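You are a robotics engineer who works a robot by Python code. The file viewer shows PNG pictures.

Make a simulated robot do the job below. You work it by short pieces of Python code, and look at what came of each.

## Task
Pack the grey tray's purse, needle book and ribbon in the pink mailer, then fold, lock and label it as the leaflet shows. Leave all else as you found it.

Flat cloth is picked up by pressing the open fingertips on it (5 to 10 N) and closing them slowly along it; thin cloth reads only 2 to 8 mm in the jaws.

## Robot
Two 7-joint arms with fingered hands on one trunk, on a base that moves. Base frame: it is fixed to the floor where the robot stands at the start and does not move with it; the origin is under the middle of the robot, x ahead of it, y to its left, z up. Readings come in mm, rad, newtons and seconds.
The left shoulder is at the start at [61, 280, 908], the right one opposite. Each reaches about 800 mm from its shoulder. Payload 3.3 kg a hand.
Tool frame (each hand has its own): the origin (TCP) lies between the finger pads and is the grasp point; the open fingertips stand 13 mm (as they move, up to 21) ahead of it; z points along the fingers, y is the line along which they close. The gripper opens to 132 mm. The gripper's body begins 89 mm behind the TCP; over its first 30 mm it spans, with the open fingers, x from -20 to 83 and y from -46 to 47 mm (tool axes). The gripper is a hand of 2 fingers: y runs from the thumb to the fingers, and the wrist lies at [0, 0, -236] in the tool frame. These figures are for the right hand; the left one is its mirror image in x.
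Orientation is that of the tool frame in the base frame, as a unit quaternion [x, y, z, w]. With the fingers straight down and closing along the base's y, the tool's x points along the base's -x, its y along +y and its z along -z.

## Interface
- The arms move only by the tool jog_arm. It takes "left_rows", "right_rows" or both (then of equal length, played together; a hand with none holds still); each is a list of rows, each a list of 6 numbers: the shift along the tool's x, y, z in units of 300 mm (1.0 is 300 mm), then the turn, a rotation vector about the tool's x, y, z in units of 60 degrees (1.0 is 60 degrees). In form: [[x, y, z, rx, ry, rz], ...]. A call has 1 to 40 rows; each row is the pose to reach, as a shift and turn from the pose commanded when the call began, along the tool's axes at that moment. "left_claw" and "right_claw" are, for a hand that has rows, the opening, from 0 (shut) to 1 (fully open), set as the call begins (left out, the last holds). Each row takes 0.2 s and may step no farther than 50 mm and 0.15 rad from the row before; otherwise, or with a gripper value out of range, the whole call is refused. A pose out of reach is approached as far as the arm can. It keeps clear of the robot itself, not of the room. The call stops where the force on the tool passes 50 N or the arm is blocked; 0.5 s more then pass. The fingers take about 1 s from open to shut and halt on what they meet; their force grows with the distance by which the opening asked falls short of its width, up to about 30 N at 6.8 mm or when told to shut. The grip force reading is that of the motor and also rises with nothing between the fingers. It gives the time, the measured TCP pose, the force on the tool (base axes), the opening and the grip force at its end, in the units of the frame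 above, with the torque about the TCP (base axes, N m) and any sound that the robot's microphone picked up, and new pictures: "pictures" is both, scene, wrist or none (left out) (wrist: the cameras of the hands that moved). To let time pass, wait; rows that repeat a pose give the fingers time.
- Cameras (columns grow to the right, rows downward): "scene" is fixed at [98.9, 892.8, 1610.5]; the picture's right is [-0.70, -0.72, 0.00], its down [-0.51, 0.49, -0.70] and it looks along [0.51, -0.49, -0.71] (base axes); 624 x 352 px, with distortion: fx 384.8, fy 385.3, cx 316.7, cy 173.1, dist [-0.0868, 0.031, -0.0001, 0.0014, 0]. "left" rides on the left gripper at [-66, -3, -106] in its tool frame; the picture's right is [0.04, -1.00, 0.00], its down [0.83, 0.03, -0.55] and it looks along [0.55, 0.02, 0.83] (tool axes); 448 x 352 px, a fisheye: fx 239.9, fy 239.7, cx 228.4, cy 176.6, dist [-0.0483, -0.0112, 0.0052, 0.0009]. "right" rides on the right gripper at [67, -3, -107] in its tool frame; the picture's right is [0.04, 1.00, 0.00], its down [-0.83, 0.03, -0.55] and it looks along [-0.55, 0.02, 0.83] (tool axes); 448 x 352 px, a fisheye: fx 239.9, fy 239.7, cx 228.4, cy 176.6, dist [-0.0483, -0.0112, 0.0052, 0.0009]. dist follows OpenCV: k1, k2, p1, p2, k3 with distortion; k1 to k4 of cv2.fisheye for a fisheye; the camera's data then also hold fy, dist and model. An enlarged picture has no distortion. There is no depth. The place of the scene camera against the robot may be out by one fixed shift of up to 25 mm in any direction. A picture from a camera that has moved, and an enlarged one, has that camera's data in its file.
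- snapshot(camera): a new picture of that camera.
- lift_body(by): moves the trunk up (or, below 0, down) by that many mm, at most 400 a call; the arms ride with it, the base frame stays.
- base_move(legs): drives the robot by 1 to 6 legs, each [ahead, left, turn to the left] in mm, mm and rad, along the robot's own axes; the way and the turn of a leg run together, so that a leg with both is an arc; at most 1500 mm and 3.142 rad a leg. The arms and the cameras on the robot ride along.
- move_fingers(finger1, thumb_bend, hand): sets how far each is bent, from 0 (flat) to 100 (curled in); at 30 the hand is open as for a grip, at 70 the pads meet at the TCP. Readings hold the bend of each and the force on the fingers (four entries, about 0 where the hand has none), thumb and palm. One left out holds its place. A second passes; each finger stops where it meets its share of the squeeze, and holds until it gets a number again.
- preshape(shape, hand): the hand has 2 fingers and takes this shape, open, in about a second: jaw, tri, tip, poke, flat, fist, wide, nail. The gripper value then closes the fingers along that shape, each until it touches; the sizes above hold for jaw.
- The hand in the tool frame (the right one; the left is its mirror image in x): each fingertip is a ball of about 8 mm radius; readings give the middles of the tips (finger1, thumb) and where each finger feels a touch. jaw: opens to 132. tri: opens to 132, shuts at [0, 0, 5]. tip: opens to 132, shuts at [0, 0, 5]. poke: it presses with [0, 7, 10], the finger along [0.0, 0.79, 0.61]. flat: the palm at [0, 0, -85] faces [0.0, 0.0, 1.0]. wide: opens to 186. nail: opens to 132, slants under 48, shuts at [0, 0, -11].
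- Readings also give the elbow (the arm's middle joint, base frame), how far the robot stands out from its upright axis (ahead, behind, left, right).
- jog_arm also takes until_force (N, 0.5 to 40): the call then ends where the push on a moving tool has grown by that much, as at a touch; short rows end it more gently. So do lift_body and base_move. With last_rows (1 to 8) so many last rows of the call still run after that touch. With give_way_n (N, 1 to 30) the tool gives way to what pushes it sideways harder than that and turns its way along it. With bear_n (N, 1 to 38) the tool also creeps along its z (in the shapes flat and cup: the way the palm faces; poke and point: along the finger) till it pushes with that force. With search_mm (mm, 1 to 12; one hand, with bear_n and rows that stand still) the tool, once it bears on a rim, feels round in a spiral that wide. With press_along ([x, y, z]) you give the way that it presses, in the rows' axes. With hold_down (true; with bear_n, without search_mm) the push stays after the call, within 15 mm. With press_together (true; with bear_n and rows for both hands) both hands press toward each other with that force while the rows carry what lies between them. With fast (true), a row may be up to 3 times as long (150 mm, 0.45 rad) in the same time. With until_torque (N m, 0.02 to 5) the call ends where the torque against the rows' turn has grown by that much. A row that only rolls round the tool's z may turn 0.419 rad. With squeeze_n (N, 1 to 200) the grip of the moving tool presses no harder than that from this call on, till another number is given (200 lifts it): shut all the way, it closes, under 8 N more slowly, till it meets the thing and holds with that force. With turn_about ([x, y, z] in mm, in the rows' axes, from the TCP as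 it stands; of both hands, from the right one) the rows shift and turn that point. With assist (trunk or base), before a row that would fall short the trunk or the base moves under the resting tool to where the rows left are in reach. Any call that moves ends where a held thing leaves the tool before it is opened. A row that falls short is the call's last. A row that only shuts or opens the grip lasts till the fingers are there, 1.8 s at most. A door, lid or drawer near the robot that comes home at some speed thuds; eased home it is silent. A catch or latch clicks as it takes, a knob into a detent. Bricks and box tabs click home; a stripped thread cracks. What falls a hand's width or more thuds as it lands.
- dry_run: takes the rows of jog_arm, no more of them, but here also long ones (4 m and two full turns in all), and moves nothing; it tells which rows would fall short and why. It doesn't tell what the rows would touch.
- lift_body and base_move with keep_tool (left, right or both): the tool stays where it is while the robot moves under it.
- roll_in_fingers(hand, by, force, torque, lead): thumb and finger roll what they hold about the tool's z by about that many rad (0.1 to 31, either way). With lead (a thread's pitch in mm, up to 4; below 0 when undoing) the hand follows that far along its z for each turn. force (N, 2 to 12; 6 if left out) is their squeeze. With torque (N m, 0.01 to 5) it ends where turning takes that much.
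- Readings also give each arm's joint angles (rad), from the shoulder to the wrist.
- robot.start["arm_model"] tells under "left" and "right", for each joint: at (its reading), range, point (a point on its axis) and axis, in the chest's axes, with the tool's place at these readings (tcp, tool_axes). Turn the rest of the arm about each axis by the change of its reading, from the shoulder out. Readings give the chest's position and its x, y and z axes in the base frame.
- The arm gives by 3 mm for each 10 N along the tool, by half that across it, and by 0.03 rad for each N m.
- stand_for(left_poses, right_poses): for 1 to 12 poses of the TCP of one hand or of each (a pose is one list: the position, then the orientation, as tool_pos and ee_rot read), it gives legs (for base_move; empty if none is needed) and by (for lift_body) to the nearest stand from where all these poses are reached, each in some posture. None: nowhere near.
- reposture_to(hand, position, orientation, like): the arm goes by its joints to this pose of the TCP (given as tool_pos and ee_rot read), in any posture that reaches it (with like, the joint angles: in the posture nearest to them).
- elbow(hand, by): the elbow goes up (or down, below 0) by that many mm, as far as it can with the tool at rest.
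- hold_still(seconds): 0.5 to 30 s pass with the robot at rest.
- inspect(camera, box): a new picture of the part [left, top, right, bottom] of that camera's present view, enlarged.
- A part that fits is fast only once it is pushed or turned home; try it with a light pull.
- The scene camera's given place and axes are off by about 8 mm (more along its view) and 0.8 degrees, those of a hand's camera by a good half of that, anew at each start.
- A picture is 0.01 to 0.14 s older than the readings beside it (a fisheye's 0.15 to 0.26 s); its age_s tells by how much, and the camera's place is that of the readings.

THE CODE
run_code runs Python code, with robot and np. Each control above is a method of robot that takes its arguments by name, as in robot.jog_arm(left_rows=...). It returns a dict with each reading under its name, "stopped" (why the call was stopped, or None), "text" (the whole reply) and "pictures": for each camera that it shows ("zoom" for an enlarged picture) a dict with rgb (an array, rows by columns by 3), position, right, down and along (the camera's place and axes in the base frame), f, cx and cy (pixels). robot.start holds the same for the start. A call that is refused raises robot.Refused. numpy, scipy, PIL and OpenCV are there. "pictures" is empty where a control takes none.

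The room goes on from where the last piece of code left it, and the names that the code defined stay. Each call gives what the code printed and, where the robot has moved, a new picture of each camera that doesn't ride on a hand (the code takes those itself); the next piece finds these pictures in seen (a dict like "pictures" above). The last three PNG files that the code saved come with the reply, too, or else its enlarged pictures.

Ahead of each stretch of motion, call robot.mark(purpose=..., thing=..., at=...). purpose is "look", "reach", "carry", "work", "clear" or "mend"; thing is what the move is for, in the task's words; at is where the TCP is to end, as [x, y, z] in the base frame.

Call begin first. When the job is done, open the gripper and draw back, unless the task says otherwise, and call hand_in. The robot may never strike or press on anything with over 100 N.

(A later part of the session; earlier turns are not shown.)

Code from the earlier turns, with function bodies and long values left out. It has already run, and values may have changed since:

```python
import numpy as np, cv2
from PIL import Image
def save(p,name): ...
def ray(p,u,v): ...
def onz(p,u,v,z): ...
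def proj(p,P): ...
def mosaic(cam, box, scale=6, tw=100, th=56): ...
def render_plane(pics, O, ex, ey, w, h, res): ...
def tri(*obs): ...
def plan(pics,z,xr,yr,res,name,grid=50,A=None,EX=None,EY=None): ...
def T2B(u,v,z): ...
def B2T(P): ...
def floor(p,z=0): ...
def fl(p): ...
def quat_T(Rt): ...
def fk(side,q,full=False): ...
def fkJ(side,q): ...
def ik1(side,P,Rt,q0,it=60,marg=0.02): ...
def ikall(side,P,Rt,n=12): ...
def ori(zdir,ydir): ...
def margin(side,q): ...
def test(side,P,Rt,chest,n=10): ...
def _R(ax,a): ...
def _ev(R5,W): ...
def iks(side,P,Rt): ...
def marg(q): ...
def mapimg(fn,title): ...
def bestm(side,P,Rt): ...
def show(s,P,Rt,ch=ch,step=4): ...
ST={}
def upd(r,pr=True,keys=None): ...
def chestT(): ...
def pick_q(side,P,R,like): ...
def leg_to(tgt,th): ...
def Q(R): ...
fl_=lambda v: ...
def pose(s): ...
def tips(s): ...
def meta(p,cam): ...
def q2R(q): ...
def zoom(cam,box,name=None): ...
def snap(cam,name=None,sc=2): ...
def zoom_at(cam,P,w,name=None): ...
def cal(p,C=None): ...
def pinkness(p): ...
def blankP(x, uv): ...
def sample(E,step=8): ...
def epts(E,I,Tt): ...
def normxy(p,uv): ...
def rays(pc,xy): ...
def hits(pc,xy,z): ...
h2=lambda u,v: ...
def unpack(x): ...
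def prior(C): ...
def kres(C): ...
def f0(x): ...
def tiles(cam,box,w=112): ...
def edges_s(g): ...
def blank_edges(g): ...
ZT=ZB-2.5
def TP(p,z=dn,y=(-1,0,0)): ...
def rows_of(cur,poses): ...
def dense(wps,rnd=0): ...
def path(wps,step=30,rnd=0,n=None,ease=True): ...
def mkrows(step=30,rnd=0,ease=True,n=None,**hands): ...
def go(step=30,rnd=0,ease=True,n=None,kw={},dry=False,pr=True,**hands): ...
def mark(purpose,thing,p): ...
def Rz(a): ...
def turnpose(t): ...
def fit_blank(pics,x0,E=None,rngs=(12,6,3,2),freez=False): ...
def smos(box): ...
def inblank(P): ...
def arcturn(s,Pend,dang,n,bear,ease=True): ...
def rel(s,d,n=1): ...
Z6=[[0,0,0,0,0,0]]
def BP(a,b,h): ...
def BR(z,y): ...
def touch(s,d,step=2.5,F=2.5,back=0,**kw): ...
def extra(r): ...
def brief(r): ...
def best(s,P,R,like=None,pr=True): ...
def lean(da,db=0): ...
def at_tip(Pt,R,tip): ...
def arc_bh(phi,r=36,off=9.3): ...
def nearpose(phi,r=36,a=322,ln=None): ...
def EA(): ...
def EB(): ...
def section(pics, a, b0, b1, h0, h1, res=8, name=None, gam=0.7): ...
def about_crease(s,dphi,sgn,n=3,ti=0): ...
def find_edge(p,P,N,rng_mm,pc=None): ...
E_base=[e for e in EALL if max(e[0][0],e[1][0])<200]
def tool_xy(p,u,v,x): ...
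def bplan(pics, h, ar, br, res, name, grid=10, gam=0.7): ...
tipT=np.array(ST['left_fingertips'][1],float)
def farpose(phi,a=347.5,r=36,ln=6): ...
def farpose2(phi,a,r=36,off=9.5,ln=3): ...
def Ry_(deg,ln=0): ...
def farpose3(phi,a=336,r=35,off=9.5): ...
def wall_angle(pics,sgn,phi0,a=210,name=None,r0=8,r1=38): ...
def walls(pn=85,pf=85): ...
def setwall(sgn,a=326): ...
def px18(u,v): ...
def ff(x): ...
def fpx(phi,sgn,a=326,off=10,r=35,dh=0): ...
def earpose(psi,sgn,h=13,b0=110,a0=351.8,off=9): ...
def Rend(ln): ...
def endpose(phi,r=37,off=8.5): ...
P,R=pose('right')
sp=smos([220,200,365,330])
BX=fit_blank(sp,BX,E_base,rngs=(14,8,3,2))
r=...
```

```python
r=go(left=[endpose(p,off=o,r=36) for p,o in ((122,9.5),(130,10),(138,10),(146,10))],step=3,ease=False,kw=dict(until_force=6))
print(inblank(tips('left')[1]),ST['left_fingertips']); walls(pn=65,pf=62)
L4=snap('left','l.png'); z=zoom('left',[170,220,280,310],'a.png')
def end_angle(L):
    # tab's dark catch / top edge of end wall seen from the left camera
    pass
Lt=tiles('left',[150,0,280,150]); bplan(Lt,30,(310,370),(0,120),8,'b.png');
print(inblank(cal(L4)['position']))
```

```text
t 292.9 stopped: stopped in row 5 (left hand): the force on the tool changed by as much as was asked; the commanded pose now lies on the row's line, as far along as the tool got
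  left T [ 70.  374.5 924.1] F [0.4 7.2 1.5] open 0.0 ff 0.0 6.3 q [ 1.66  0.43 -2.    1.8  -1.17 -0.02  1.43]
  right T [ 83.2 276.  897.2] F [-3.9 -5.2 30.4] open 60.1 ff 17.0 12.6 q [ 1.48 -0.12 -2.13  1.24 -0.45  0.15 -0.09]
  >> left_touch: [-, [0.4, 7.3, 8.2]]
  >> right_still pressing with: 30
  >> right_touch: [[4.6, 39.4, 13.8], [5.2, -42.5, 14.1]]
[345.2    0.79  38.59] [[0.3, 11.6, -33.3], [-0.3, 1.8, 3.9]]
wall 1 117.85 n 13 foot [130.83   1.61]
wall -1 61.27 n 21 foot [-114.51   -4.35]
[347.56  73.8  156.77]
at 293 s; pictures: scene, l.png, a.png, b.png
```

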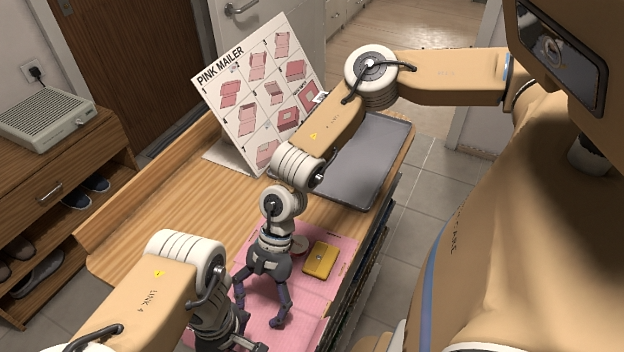

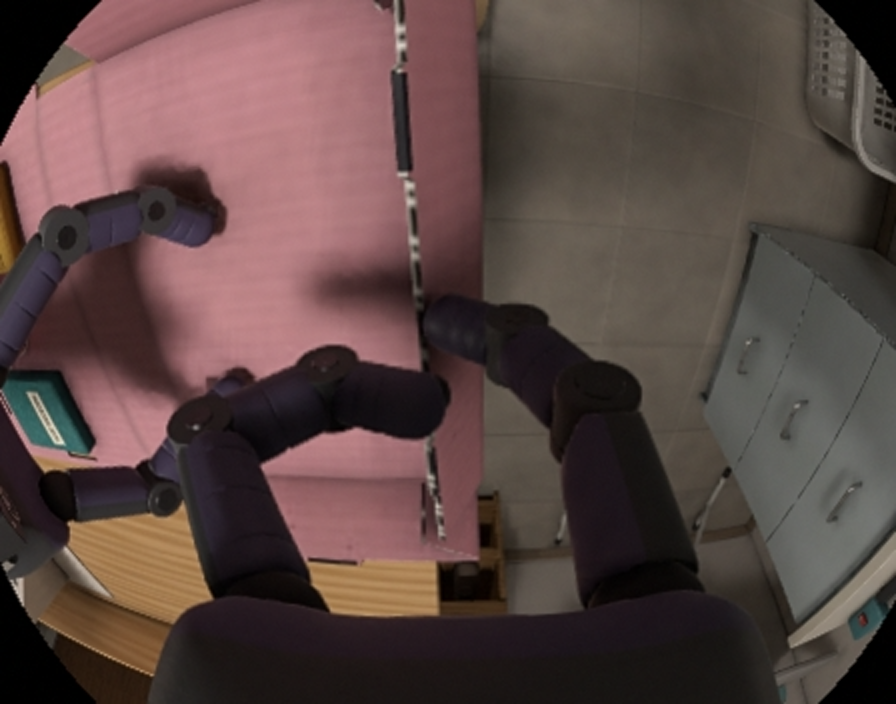

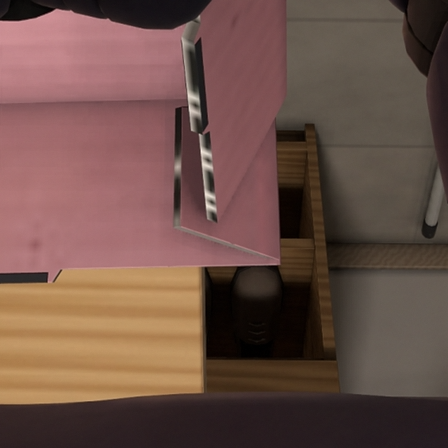

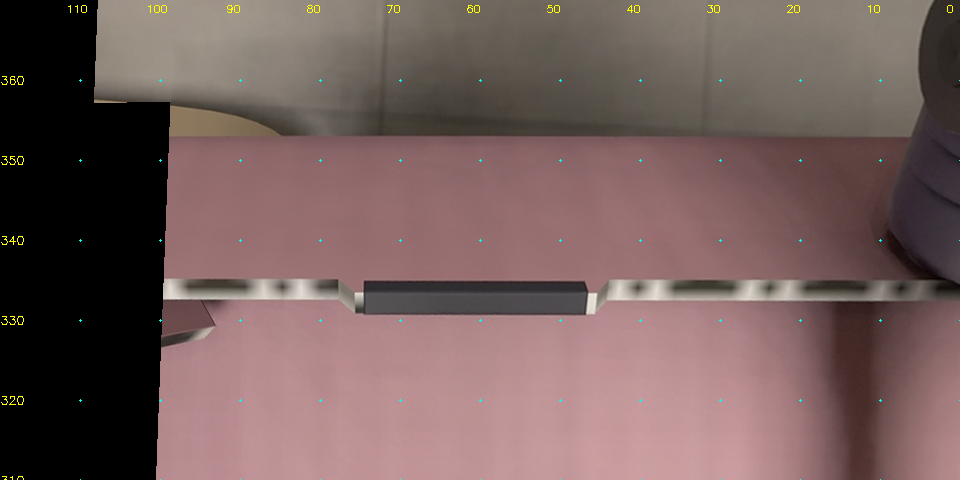

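```python
r=upd(robot.hold_still(seconds=18),False)
w=at_tip(BP(396,0,40),Rend(5),tipT)
mark('clear','pink mailer end wall',w)
r=go(left=[endpose(p) for p in (100,85,70)]+[at_tip(BP(388,0,28),Rend(6),tipT),w],step=8,rnd=4)
print(inblank(tips('left')[1]))
zn=zoom('right',[340,60,448,225],'c.png'); wall_angle([zn],1,70); walls(pn=72,pf=70)
L4=snap('left','l.png')
Lt=tiles('left',[120,0,280,150]); bplan(Lt,36,(330,400),(0,120),8,'b.png');
print(inblank(cal(L4)['position']))
```

```text
t 313.5 stopped: None
  left T [ 67.3 421.2 924.9] F [ 0.3 -0.  -0.2] open 0.0 ff 0.1 0.0 q [ 1.66  0.68 -2.    1.88 -1.1  -0.03  1.26]
  right T [ 83.3 276.2 897.1] F [-2.4 -2.8 29. ] open 60.3 ff 16.8 12.1 q [ 1.48 -0.13 -2.13  1.24 -0.45  0.15 -0.09]
  >> right_still pressing with: 30
  >> right_touch: [[4.7, 39.6, 14.5], [5.4, -42.9, 13.7]]
[392.85   1.24  39.05]
wall 1 67.93 n 30 foot [113.12  -3.45]
wall 1 115.04 n 12 foot [128.84   1.49]
wall -1 69.68 n 22 foot [-114.53   -3.95]
[405.18  73.07 156.56]
at 313 s; pictures: scene, c.png, l.png, b.png
```

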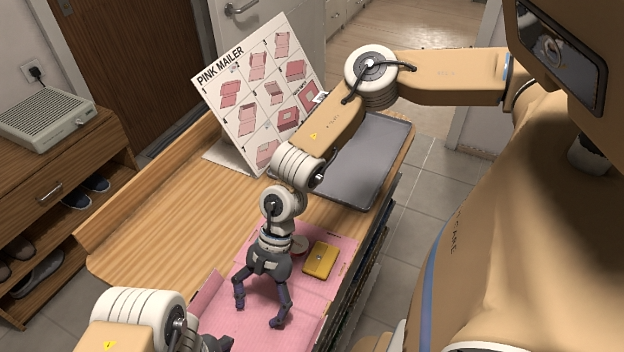

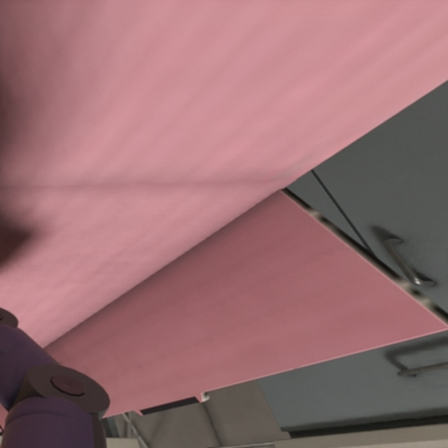

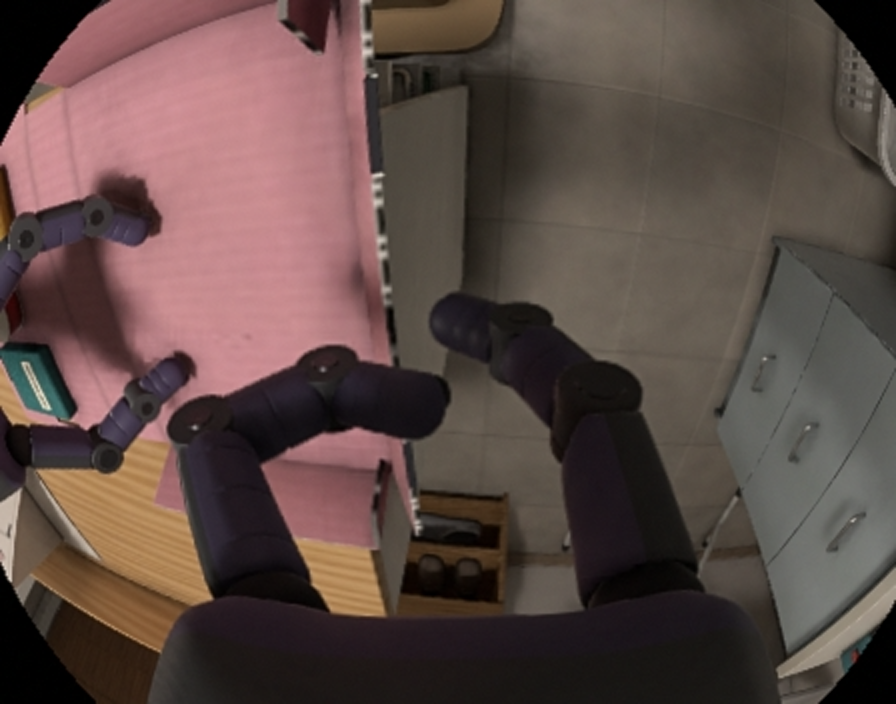

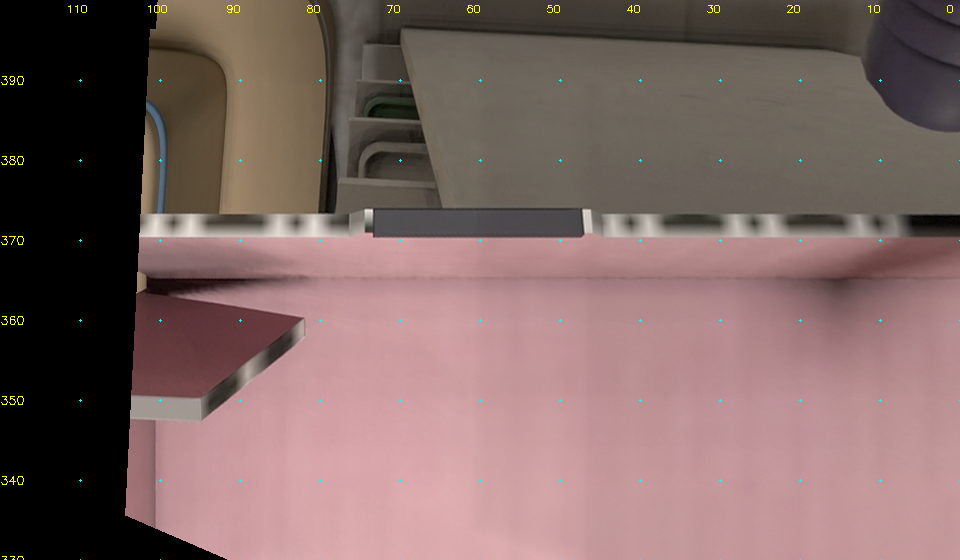

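```python
def wallsm():
    zn=zoom('right',[340,60,448,225]); zf=zoom('right',[0,105,96,225])
    return wall_angle([zn],1,82),wall_angle([zf],-1,82)
S90=Ry_(90,0)
w=at_tip(BP(335,-112,33),S90,tipT)
mark('mend','pink mailer side wall',w)
r=go(left=[at_tip(BP(392,-110,45),S90,tipT),at_tip(BP(372,-146,38),S90,tipT),at_tip(BP(338,-143,33),S90,tipT),at_tip(BP(335,-128,33),S90,tipT)],step=26,rnd=14)
r=go(left=[w],step=4,ease=False,kw=dict(until_force=3)); print(inblank(tips('left')[1])); wallsm()
w=at_tip(BP(335,140,34),S90,tipT)
mark('mend','pink mailer side wall',w)
r=go(left=[at_tip(BP(335,-124,35),S90,tipT)],step=5,ease=False,pr=False)
r=go(left=[at_tip(BP(335,-126,66),S90,tipT),at_tip(BP(335,135,68),S90,tipT),at_tip(BP(335,146,50),S90,tipT),w],step=30,rnd=14)
print(inblank(tips('left')[1])); wallsm()
L4=snap('left','l.png')
```

```text
t 316.0 stopped: None
  left T [198.8 366.9 920.1] F [ 0.6 -0.  -0.5] open 0.0 ff 0.0 0.2 q [ 1.59  0.12 -2.09  0.9  -1.16  0.33  0.92]
  right T [ 83.2 276.2 897. ] F [-2.  -1.4 28.6] open 60.4 ff 18.3 10.4 q [ 1.47 -0.13 -2.13  1.23 -0.45  0.15 -0.09]
  >> right_still pressing with: 30
  >> right_touch: [[5.1, 39.3, 13.7], [5.1, -42.3, 13.1]]
t 317.1 stopped: None
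  left T [183.7 366.8 920.8] F [ 1.8 -0.4 -1.1] open 0.0 ff 0.0 1.9 q [ 1.6   0.19 -2.04  1.05 -1.17  0.24  0.99]
  right T [ 83.5 276.1 897.3] F [-1.1 -2.1 29.3] open 59.9 ff 18.2 11.3 q [ 1.47 -0.13 -2.13  1.23 -0.45  0.15 -0.09]
  >> left_touch: [-, [-7.1, 0.1, 6.0]]
  >> right_still pressing with: 30
  >> right_touch: [[4.9, 39.4, 13.9], [4.8, -42.6, 13.7]]
[ 332.88 -112.2    34.89]
wall 1 67.66 n 26 foot [112.13  -3.05]
wall -1 96.84 n 30 foot [-114.5    -2.71]
  >> right_still pressing with: 30
  >> right_touch: [[5.2, 39.0, 14.7], [5.2, -43.4, 14.2]]
t 322.2 stopped: None
  left T [-70.2 354.5 922.5] F [0.6 0.7 0.3] open 0.0 ff 0.0 0.0 q [ 1.65  0.31 -2.05  2.37 -1.19 -0.26  2.06]
  right T [ 83.3 276.3 897.1] F [-1.7 -1.7 28. ] open 60.2 ff 17.5 10.8 q [ 1.48 -0.13 -2.13  1.24 -0.45  0.15 -0.09]
  >> right_still pressing with: 30
  >> right_touch: [[4.8, 39.4, 13.7], [5.7, -43.5, 12.5]]
[333.69 142.04  36.58]
wall 1 68.01 n 28 foot [112.4   -3.16]
wall -1 86.46 n 26 foot [-114.99   -3.18]
at 322 s; pictures: scene, l.png
```

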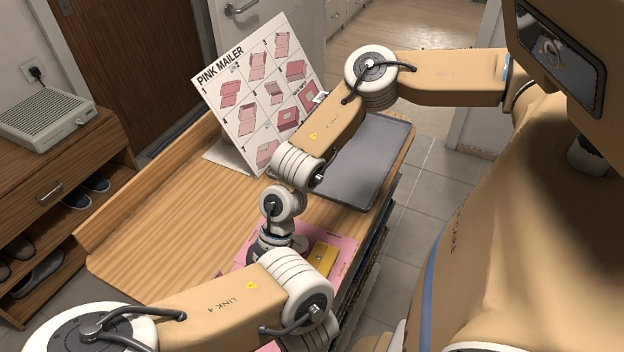

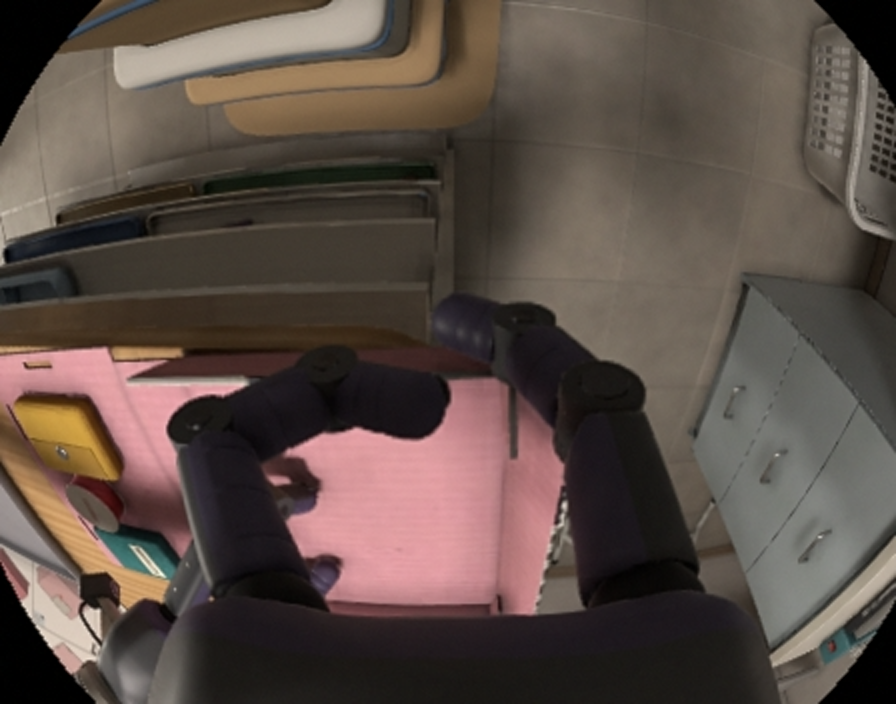

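```python
w=at_tip(BP(335,116,33),S90,tipT)
mark('mend','pink mailer side wall',w)
r=go(left=[w],step=5,ease=False,kw=dict(until_force=3)); print(inblank(tips('left')[1])); wallsm()
w=at_tip(BP(345,134,36),S90,tipT)
mark('clear','pink mailer side wall',w)
r=go(left=[at_tip(BP(335,127,34),S90,tipT),w],step=6,ease=False); wallsm()
tipM=np.array([0,0,5.])
def hood(t1,t2,r=130,off=10,L=None,da=0,dh=0):
    a1,a2=np.radians(t1),np.radians(t1+t2)
    a=160.4+44.6*np.cos(a1)+r*np.cos(a2)+off*np.sin(a2); h=-1.3+44.6*np.sin(a1)+r*np.sin(a2)-off*np.cos(a2)
    L=np.interp(t1+t2,[0,30,70,180],[70,60,42,42]) if L is None else L
    return at_tip(BP(a+da,0,h+dh),BR(lean(-L),(0,1,0)),tipM)
for t in ((0,0),(0,30),(0,70),(30,70),(60,70),(90,70),(90,90)): best('left',*hood(*t),like=np.array([1.5,0.3,-2.1,1.5,-0.8,0,0]))
best('right',BP(188,0,15),BR(lean(35),(0,1,0))); best('right',BP(27,0,15),BR(lean(40),(0,1,0)))
```

```text
t 323.7 stopped: None
  left T [-45.2 354.9 921.6] F [-1.  -0.3 -1.1] open 0.0 ff 0.1 0.6 q [ 1.66  0.36 -2.04  2.28 -1.18 -0.22  1.93]
  right T [ 83.  275.7 896.8] F [-1.4 -2.2 28.7] open 59.5 ff 18.0 11.4 q [ 1.48 -0.13 -2.12  1.24 -0.45  0.15 -0.09]
  >> left_touch: [-, [7.9, -2.8, 2.3]]
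  >> right_still pressing with: 30
  >> right_touch: [[4.8, 38.5, 14.3], [4.3, -41.8, 14.3]]
[332.84 117.05  35.69]
wall 1 92.35 n 30 foot [111.32  -3.03]
wall -1 86.31 n 23 foot [-114.86   -3.18]
t 325.1 stopped: None
  left T [-64.4 363.6 921.1] F [0.1 0.4 0.2] open 0.0 ff 0.0 0.0 q [ 1.65  0.37 -2.05  2.37 -1.19 -0.27  2.  ]
  right T [ 82.8 275.8 896.8] F [-0.9 -2.8 30.2] open 59.9 ff 17.8 11.5 q [ 1.48 -0.13 -2.12  1.24 -0.45  0.15 -0.09]
  >> right_still pressing with: 30
  >> right_touch: [[5.0, 39.2, 14.1], [4.6, -42.8, 14.3]]
wall 1 84.43 n 30 foot [111.6   -2.96]
wall -1 86.44 n 26 foot [-115.05   -3.17]
left [ 71. 367. 872.] [ 0.81  0.84 -1.53  1.16 -0.38  0.92 -1.08] 1.03 elbow [-112.  650. 1147.]
left [ 71. 354. 939.] [ 0.99  1.03 -1.5   1.61 -0.54  0.56 -0.9 ] 0.9 elbow [-119.  686. 1200.]
left [  75.  290. 1003.] [ 1.47  0.86 -1.69  1.93 -0.74  0.18 -0.42] 0.58 elbow [ -57.  653. 1270.]
left [  79.  217. 1036.] [ 1.48  0.65 -1.57  1.91 -0.83  0.09 -0.24] 0.61 elbow [ -20.  603. 1273.]
left [  83.  138. 1029.] [ 1.56  0.39 -1.72  1.76 -0.7   0.05 -0.12] 0.75 elbow [  11.  531. 1287.]
left [ 86.  73. 982.] [ 1.32  0.16 -1.55  1.48 -0.81 -0.07 -0.3 ] 0.56 elbow [  11.  466. 1224.]
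left [ 87.  62. 939.] [ 1.23  0.1  -1.57  1.35 -0.75 -0.08 -0.42] 0.5 elbow [   2.  450. 1196.]
right [ 79. 216. 897.] [ 1.22  0.15 -1.62  1.3  -0.85  0.02 -0.6 ] 0.56 elbow [ -14. -126. 1194.]
right [ 87.  55. 897.] [ 1.28  0.63 -1.76  1.49 -0.7   0.29 -0.78] 0.77 elbow [ -50. -257. 1217.]
at 325 s; pictures: scene, 624_zoom.png, 627_zoom.png, 628_zoom.png
```

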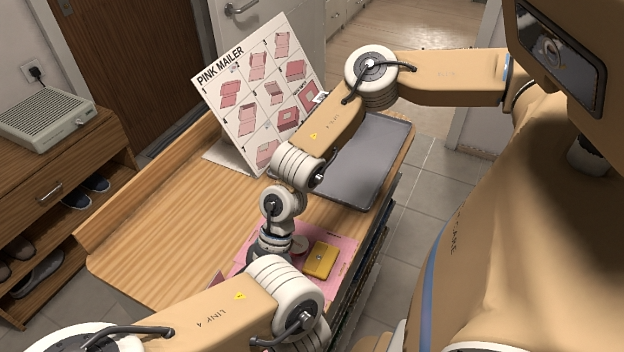

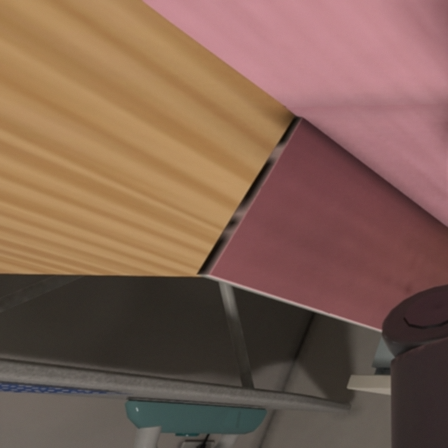

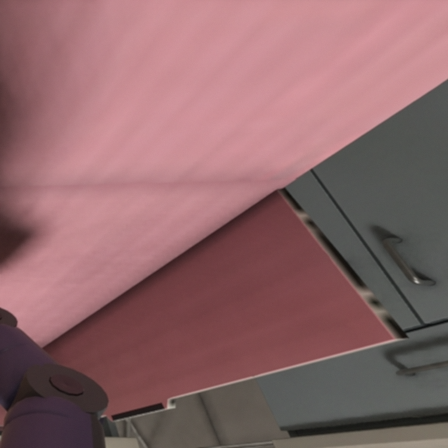

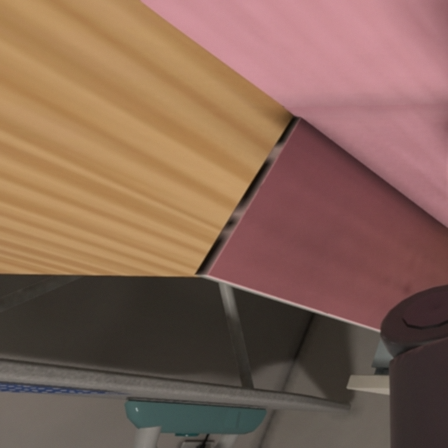

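```python
w=at_tip(BP(376,0,-12),BR(lean(-70),(0,1,0)),tipM)
mark('reach','pink mailer lid',w)
r=upd(robot.preshape(shape='jaw',hand='left'),False)
Rh=BR(lean(33),(0,1,0)); wr=at_tip(BP(187,0,16),Rh,tipM)
P,R=pose('right')
r=go(left=[at_tip(BP(440,130,50),BR(lean(-20),(-0.7,0.7,0)),tipM),at_tip(BP(425,30,10),BR(lean(-58),(0,1,0)),tipM),w],
     right=[(P+[0,0,22],R),at_tip(BP(190,0,26),Rh,tipM),wr],step=30,rnd=12,kw=dict(left_claw=46/132))
if r:
    P,R=pose('right'); mark('work','pink mailer',P)
    rows=rel('right',(0,0,-4),2); rows+=[rows[-1]]*4
    r=upd(robot.jog_arm(right_rows=rows,bear_n=26,press_along=fl_(R.T@[0,0,-1]),hold_down=True)); extra(r)
sp=smos([220,200,365,330]); BX=fit_blank(sp,BX,E_base,rngs=(8,3,2))
print([inblank(t) for t in tips('left')],[inblank(t) for t in tips('right')])
L4=snap('left','l.png'); R4=snap('right','r.png')
```

```text
t 331.0 stopped: None
  left T [ 67.9 409.4 872. ] F [ 0.8  0.2 -0.5] open 45.7 ff 0.0 0.0 q [ 0.93  0.9  -1.9   1.13  0.07  1.03 -0.8 ]
  right T [ 78.3 213.3 897.5] F [-0.3  4.7 15.7] open 60.3 ff 11.4 4.5 q [ 1.52  0.07 -2.15  1.42 -0.42  0.16 -0.21]
  >> right_touch: [[4.9, 38.7, 14.3], [4.8, -43.2, 14.7]]
t 332.7 stopped: None
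  left T [ 68.3 409.8 872. ] F [ 0.2 -0.1 -0.8] open 45.7 ff 0.0 0.0 q [ 0.93  0.9  -1.9   1.13  0.07  1.03 -0.8 ]
  right T [ 78.7 213.  897.6] F [-0.5  1.3 25.6] open 60.0 ff 18.5 8.3 q [ 1.51  0.07 -2.15  1.41 -0.42  0.17 -0.22]
  >> left_mean force: [-0.39, -0.07, 0.11]
  >> right_mean force: [-1.89, 1.79, 26.87]
  >> right_still pressing with: 26
  >> right_touch: [[5.5, 38.5, 14.4], [5.5, -43.0, 14.8]]
fit n 166 rms 0.14 T [ 88.65  27.91 881.61] yaw 92.98
[array([378.09,  30.95, -10.81]), array([377.72, -31.45, -11.97])] [array([187.61,  37.88,  11.6 ]), array([188.07, -37.82,  11.62])]
at 333 s; pictures: scene, l.png, r.png
```

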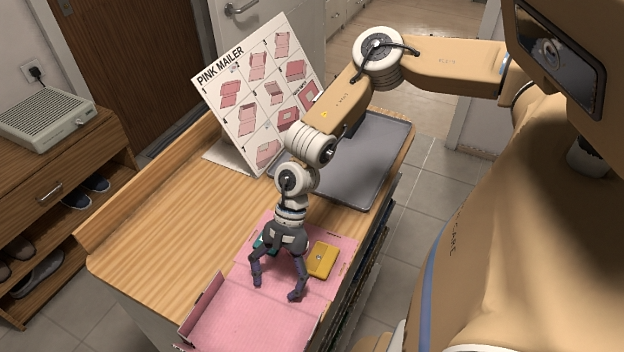

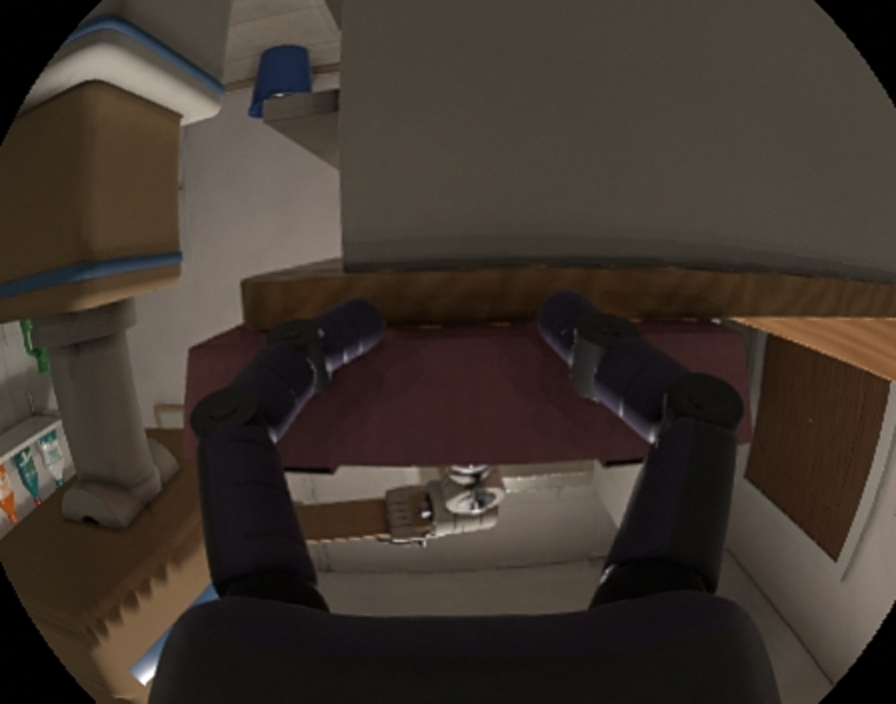

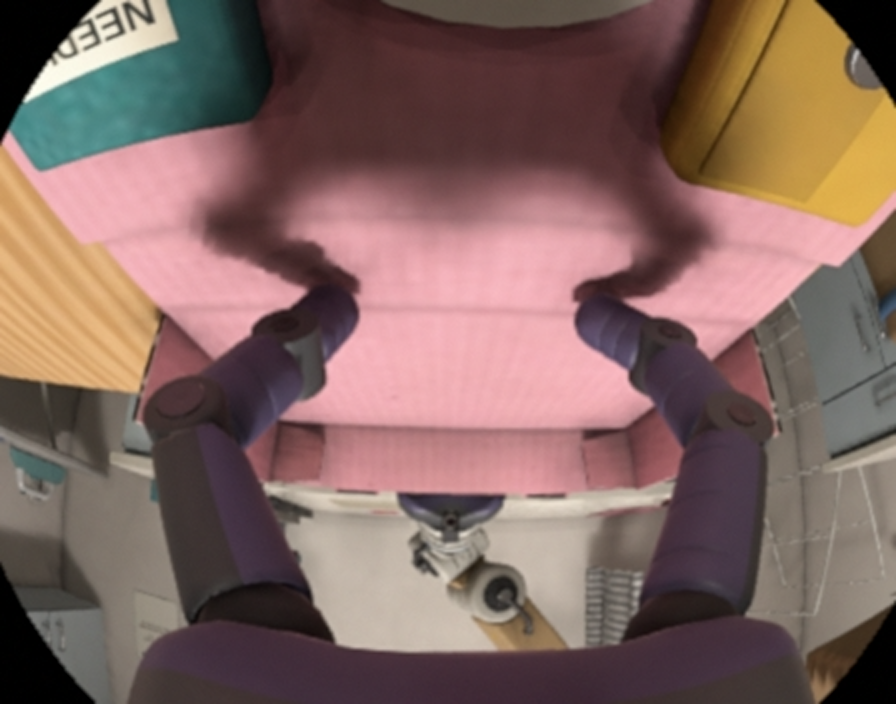

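```python
z=zoom('left',[160,125,310,245]); im=(255*(z['rgb']/255.)**0.55).astype('uint8').copy(); zc=cal(z)
def drawl(im,pc,A,B,col):
    uv=proj(pc,np.linspace(A,B,40))
    for u,v in uv:
        if abs(u)<5000 and abs(v)<5000: cv2.circle(im,(int(round(u)),int(round(v))),1,col,-1)
drawl(im,zc,BP(356,-60,-2.6),BP(356,60,-2.6),(0,255,0)); drawl(im,zc,T2B(0,364,ZT),T2B(150,364,ZT),(0,255,255)); drawl(im,zc,BP(374.5,-60,38),BP(374.5,60,38),(255,255,0))
Image.fromarray(cv2.resize(im,None,fx=2,fy=2)).save('a.png'); print(inblank(zc['position']))
```

```text
[513.87   0.87 -36.55]
at 333 s; pictures: a.png
```

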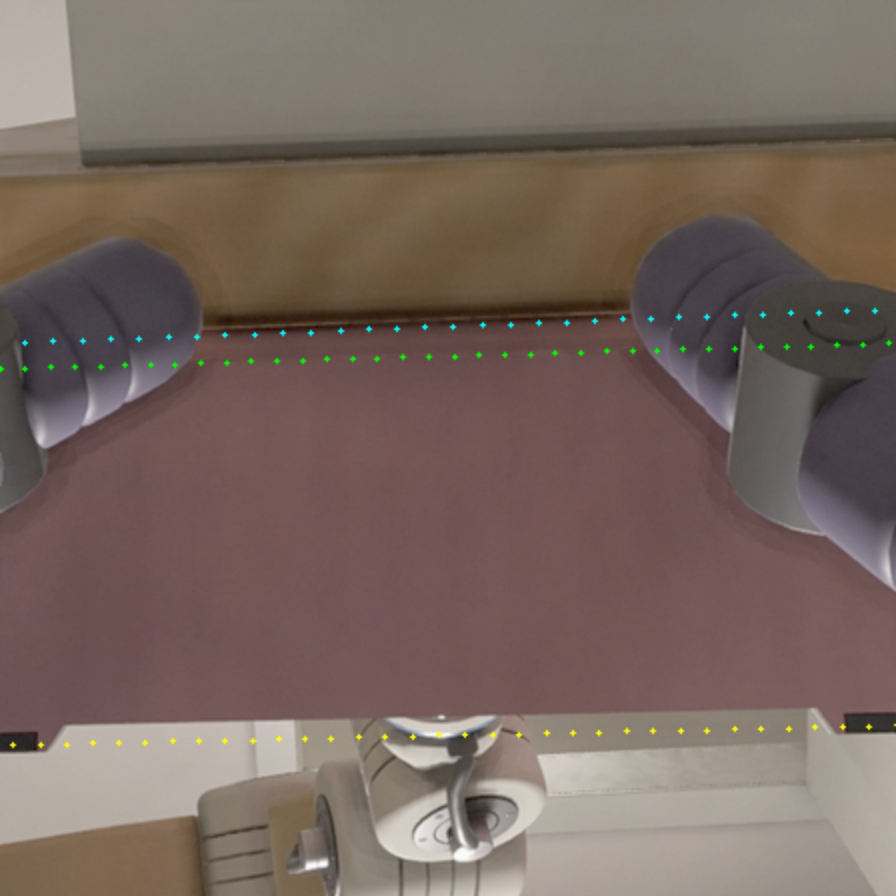

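```python
mark('work','pink mailer lid',hood(0,70))
w=[at_tip(BP(356,0,-14),BR(lean(-70),(0,1,0)),tipM),at_tip(BP(350,0,-13),BR(lean(-70),(0,1,0)),tipM)]
r=go(left=w,step=5,ease=False,kw=dict(until_force=4))
if not r['stopped']:
    r=go(left=[hood(0,t,r=r_) for t,r_ in ((3,144),(8,141),(15,137),(24,134),(33,132))],step=14)
    print([inblank(t) for t in tips('left')])
sp=smos([150,200,365,350]); L4=snap('left','l.png'); R4=snap('right','r.png')
```

```text
t 334.4 stopped: None
  left T [ 69.5 381.3 870.1] F [ 0.1 -0.4  0.3] open 45.7 ff 0.0 0.0 q [ 0.93  0.86 -1.89  1.18  0.06  0.96 -0.79]
  right T [ 78.5 213.  897.6] F [-1.1  1.2 25.7] open 59.7 ff 16.8 9.6 q [ 1.51  0.07 -2.15  1.41 -0.42  0.17 -0.22]
  >> right_still pressing with: 26
  >> right_touch: [[5.2, 38.8, 13.7], [4.7, -42.6, 13.5]]
t 336.4 stopped: None
  left T [ 73.  354.7 947. ] F [-1.2  1.7 -2.3] open 47.6 ff 1.4 0.8 q [ 1.29  1.03 -1.95  1.7  -0.25  0.55 -0.73]
  right T [ 78.3 212.9 897.6] F [-1.7  2.2 26.9] open 60.0 ff 19.0 7.4 q [ 1.51  0.07 -2.15  1.41 -0.42  0.18 -0.22]
  >> left_touch: [[8.0, 46.1, -10.6], [7.1, -32.9, -1.3]]
  >> right_still pressing with: 26
  >> right_touch: [[4.9, 38.9, 14.0], [4.9, -42.5, 14.9]]
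[array([322.54,  30.56,  62.68]), array([324.1 , -32.24,  62.78])]
at 336 s; pictures: scene, l.png, r.png
```

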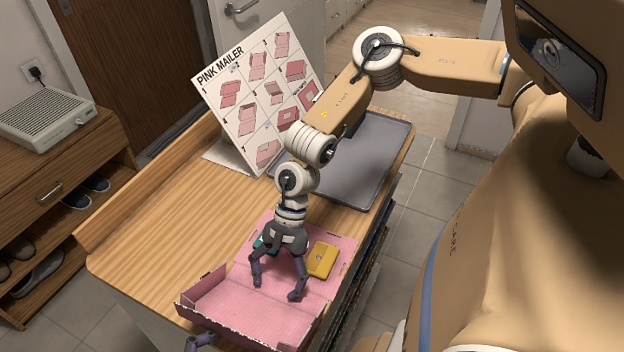

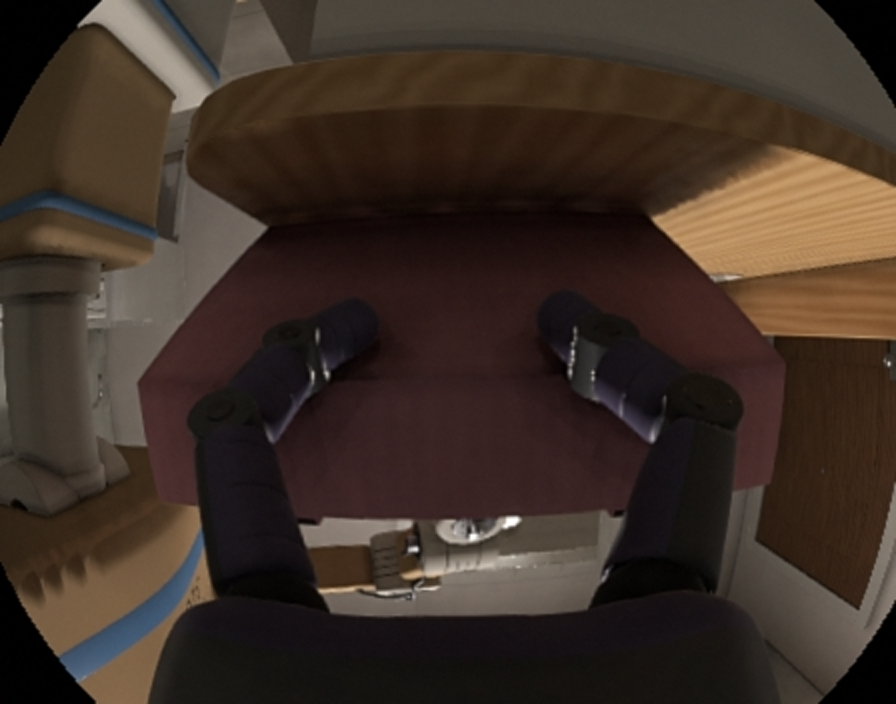

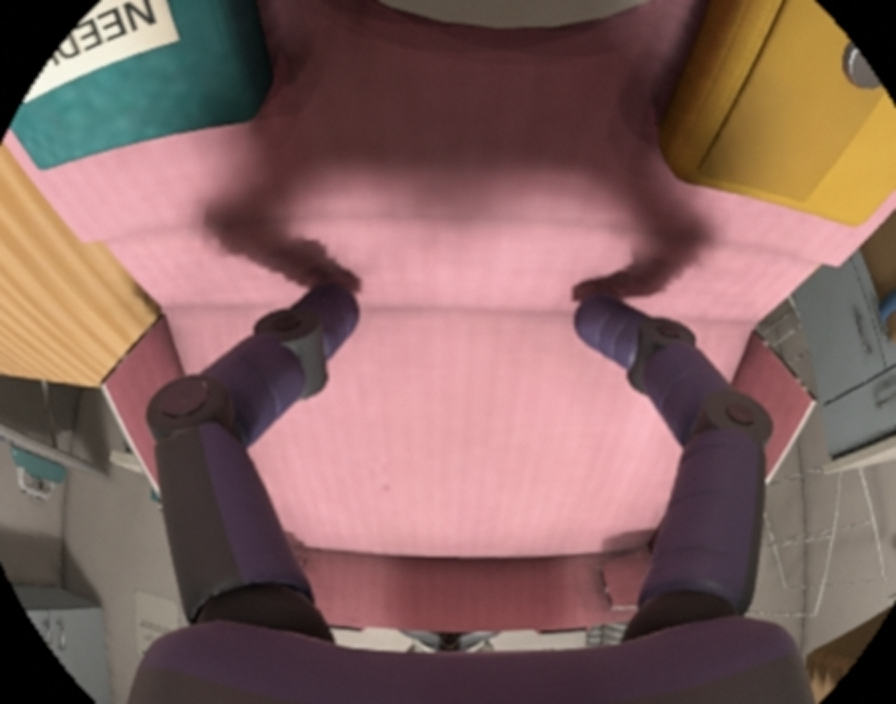

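```python
r=go(left=[hood(0,t,r=131) for t in (45,57,70)],step=18)
print([inblank(t) for t in tips('left')])
mark('work','pink mailer lid',hood(0,26))
r=go(left=[hood(0,t,r=131) for t in (57,45,35,26)],step=22)
print([inblank(t) for t in tips('left')])
L4=snap('left','l.png'); R4=snap('right','r.png')
```

```text
t 338.3 stopped: None
  left T [  74.4  288.5 1004.2] F [ 0.7  1.1 -1.7] open 45.3 ff 0.0 1.7 q [ 1.61  0.83 -1.92  1.96 -0.59  0.17 -0.36]
  right T [ 78.7 212.8 897.4] F [-0.8  2.1 25.7] open 60.1 ff 18.0 8.1 q [ 1.51  0.07 -2.15  1.41 -0.42  0.17 -0.22]
  >> left_touch: [-, [4.4, -34.5, 13.2]]
  >> right_still pressing with: 26
  >> right_touch: [[4.4, 39.0, 13.8], [4.7, -42.8, 14.4]]
[array([256.85,  31.67, 118.76]), array([257.44, -31.23, 118.62])]
t 340.1 stopped: None
  left T [ 68.4 358.2 930.5] F [-0.5 -0.3  0.6] open 46.1 ff 0.1 0.1 q [ 1.21  1.   -1.95  1.61 -0.18  0.62 -0.77]
  right T [ 77.9 212.5 897.1] F [-1.4  1.7 27.2] open 59.3 ff 18.2 8.6 q [ 1.51  0.07 -2.15  1.41 -0.42  0.17 -0.22]
  >> right_still pressing with: 26
  >> right_touch: [[5.5, 39.3, 13.4], [4.8, -43.4, 14.1]]
[array([325.76,  34.08,  46.72]), array([325.88, -28.62,  46.77])]
at 340 s; pictures: scene, l.png, r.png
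```

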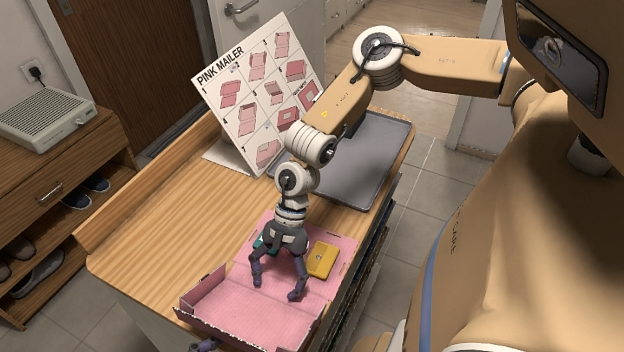

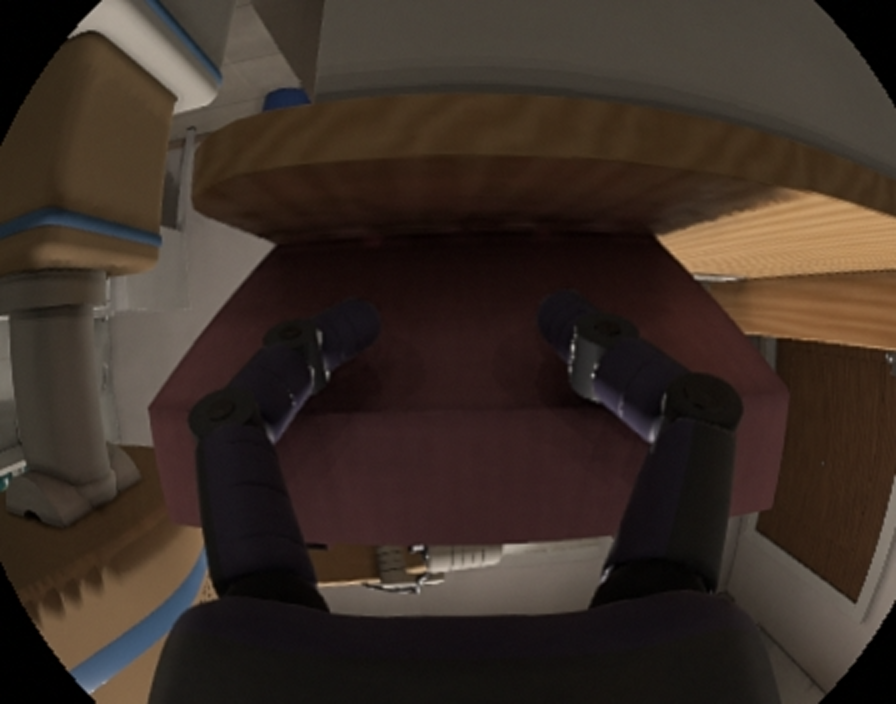

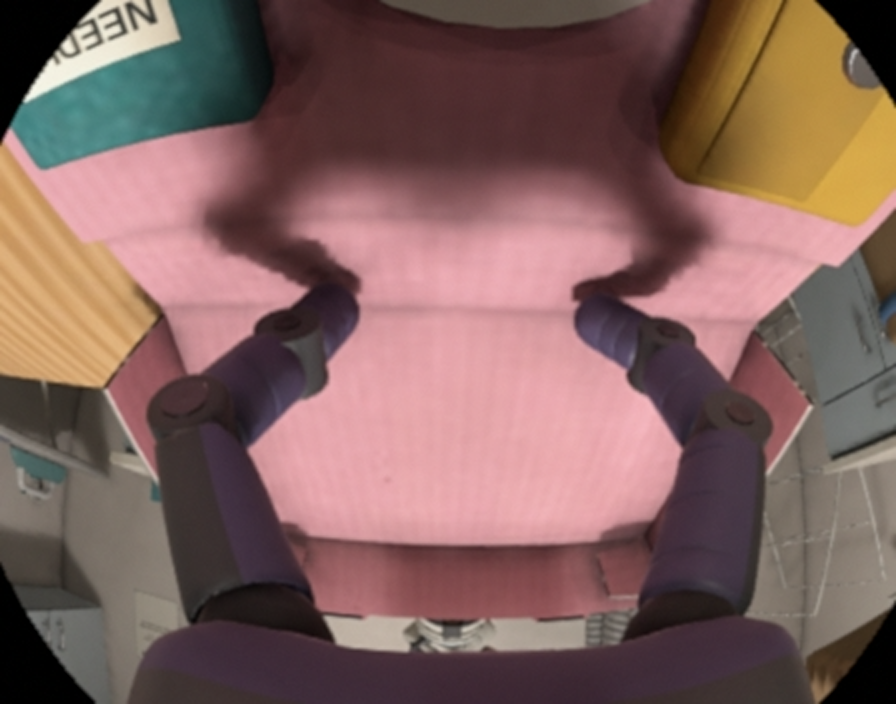

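```python
Rh=BR(lean(38),(0,1,0)); wr=at_tip(BP(26,0,18),Rh,tipM)
mark('reach','pink mailer',wr)
P,R=pose('right')
r=go(right=[(P+[0,0,34]-EA()*8,R),at_tip(BP(30,0,46),Rh,tipM),wr],step=30,rnd=14)
if r:
    P,R=pose('right'); mark('work','pink mailer',P)
    rows=rel('right',(0,0,-5),2); rows+=[rows[-1]]*4
    r=upd(robot.jog_arm(right_rows=rows,bear_n=26,press_along=fl_(R.T@[0,0,-1]),hold_down=True)); extra(r)
sp=smos([220,200,365,330]); BX=fit_blank(sp,BX,E_base,rngs=(8,3,2))
print([inblank(t) for t in tips('left')],[inblank(t) for t in tips('right')])
R4=snap('right','r.png')
```

```text
t 342.5 stopped: None
  left T [ 68.3 357.9 930.6] F [-0.2  0.2  0.3] open 46.1 ff 0.0 0.0 q [ 1.21  1.01 -1.96  1.62 -0.17  0.62 -0.77]
  right T [ 87.1  48.4 897.9] F [-0.5 -0.   4.6] open 60.8 ff 3.9 0.8 q [ 1.52  0.56 -2.2   1.58 -0.38  0.32 -0.57]
  >> right_touch: [[4.8, 38.7, 14.5], [5.5, -42.7, 13.9]]
t 344.2 stopped: None
  left T [ 68.  357.8 930.6] F [0.3 0.2 0.1] open 46.1 ff 0.1 0.0 q [ 1.21  1.   -1.95  1.61 -0.17  0.62 -0.77]
  right T [ 88.7  47.5 896.4] F [-3.4 -3.8 27.8] open 60.5 ff 19.9 8.3 q [ 1.51  0.56 -2.19  1.55 -0.38  0.35 -0.57]
  >> left_mean force: [-0.16, 0.27, -0.15]
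  >> right_mean force: [-1.51, -4.07, 27.91]
  >> right_still pressing with: 26
  >> right_touch: [[5.1, 40.4, 14.4], [5.4, -41.8, 14.8]]
fit n 169 rms 0.14 T [ 88.77  27.46 881.61] yaw 92.95
[array([325.85,  34.78,  46.82]), array([326.  , -27.92,  46.87])] [array([23.27, 37.62, 11.52]), array([ 22.97, -39.19,  10.4 ])]
at 344 s; pictures: scene, r.png
```

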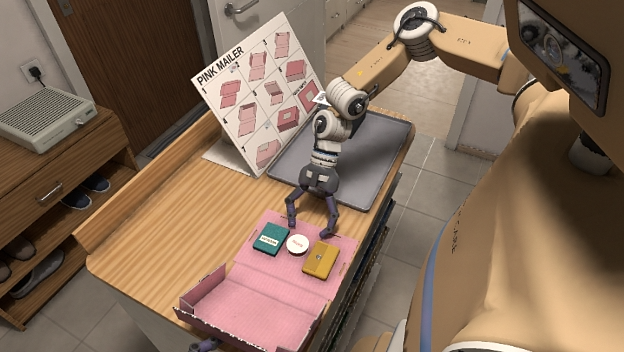

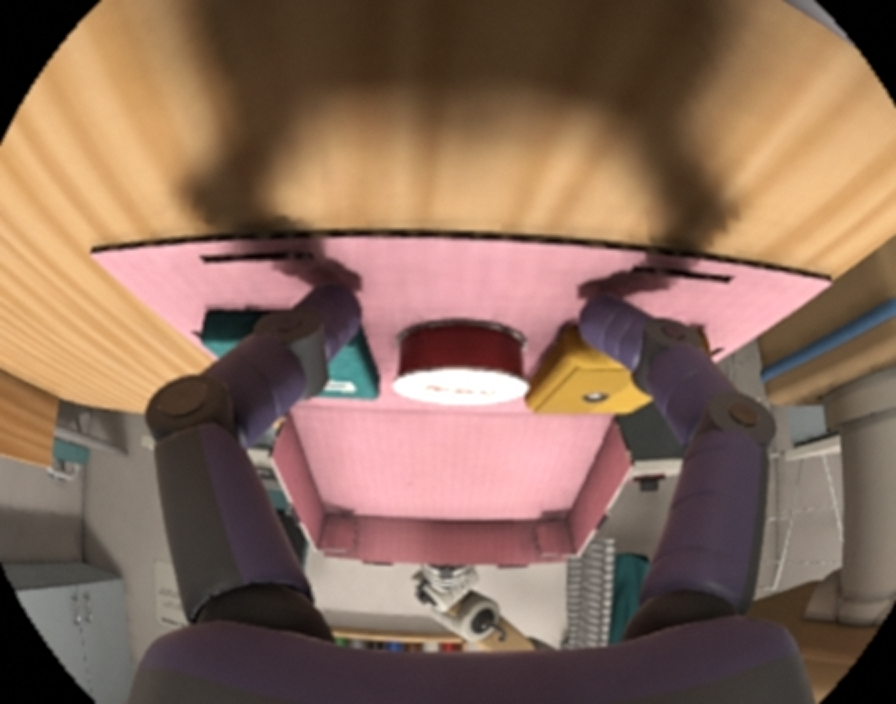

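```python
mark('work','pink mailer lid',hood(90,90))
r=go(left=[hood(a,b,r=131) for a,b in ((2,33),(8,45),(17,59),(28,68),(42,69),(55,69))],step=18)
print([inblank(t) for t in tips('left')],r['left_torque'])
R4=snap('right','r.png')
def draw_hood(p,t1,t2,name,sc=2,side=87,end=65):
    pc=cal(p); im=cv2.resize(p['rgb'],None,fx=sc,fy=sc,interpolation=cv2.INTER_CUBIC)
    a1,a2=np.radians(t1),np.radians(t1+t2); A=np.array([160.4,-1.3]); B=A+44.6*np.array([np.cos(a1),np.sin(a1)]); d=np.array([np.cos(a2),np.sin(a2)]); n=np.array([-d[1],d[0]]); C=B+150*d
    def P(x,b): return BP(x[0],b,x[1])
    L=[]
    for s in(1,-1):
        bb=s*(110.4+43*np.cos(np.radians(side)))
        L+=[(P(A,s*110.3),P(B,s*110.3)),(P(B,s*110.4),P(C,s*110.4)),(P(B+2.5*d,s*110.4),P(B+2.5*d+43*n,bb)),(P(B+2.5*d+43*n,bb),P(C-2.5*d+43*n,bb))]
    E=C+44*(np.cos(np.radians(end))*d+np.sin(np.radians(end))*n)
    L+=[(P(B,110),P(B,-110)),(P(C,110),P(C,-110)),(P(E,110),P(E,-110))]
    for a,b in L:
        for u,v in proj(pc,np.linspace(a,b,25)):
            if abs(u)<3000 and abs(v)<3000: cv2.circle(im,(int((u+.5)*sc),int((v+.5)*sc)),1,(0,255,0),-1)
    Image.fromarray(im).save(name)
draw_hood(R4,55,69,'r.png')
z=zoom('scene',[170,170,370,330]); draw_hood(z,55,69,'a.png',sc=1.5)
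```

```text
t 347.9 stopped: None
  left T [  86.4  153.5 1034.3] F [-1.3  1.5  1.2] open 44.7 ff 1.9 0.0 q [ 1.64  0.42 -1.81  1.8  -0.62  0.08 -0.08]
  right T [ 88.3  47.7 896.1] F [-2.9 -0.2 26.3] open 60.9 ff 18.2 7.3 q [ 1.52  0.56 -2.19  1.56 -0.38  0.35 -0.57]
  >> left_touch: [[3.5, 31.0, 15.4], -]
  >> right_still pressing with: 26
  >> right_touch: [[4.5, 39.3, 13.8], [4.6, -43.5, 13.7]]
[array([121.81,  26.89, 149.04]), array([122.06, -35.81, 148.87])] [0.0, 0.04, -0.03]
at 348 s; pictures: scene, r.png, a.png
```

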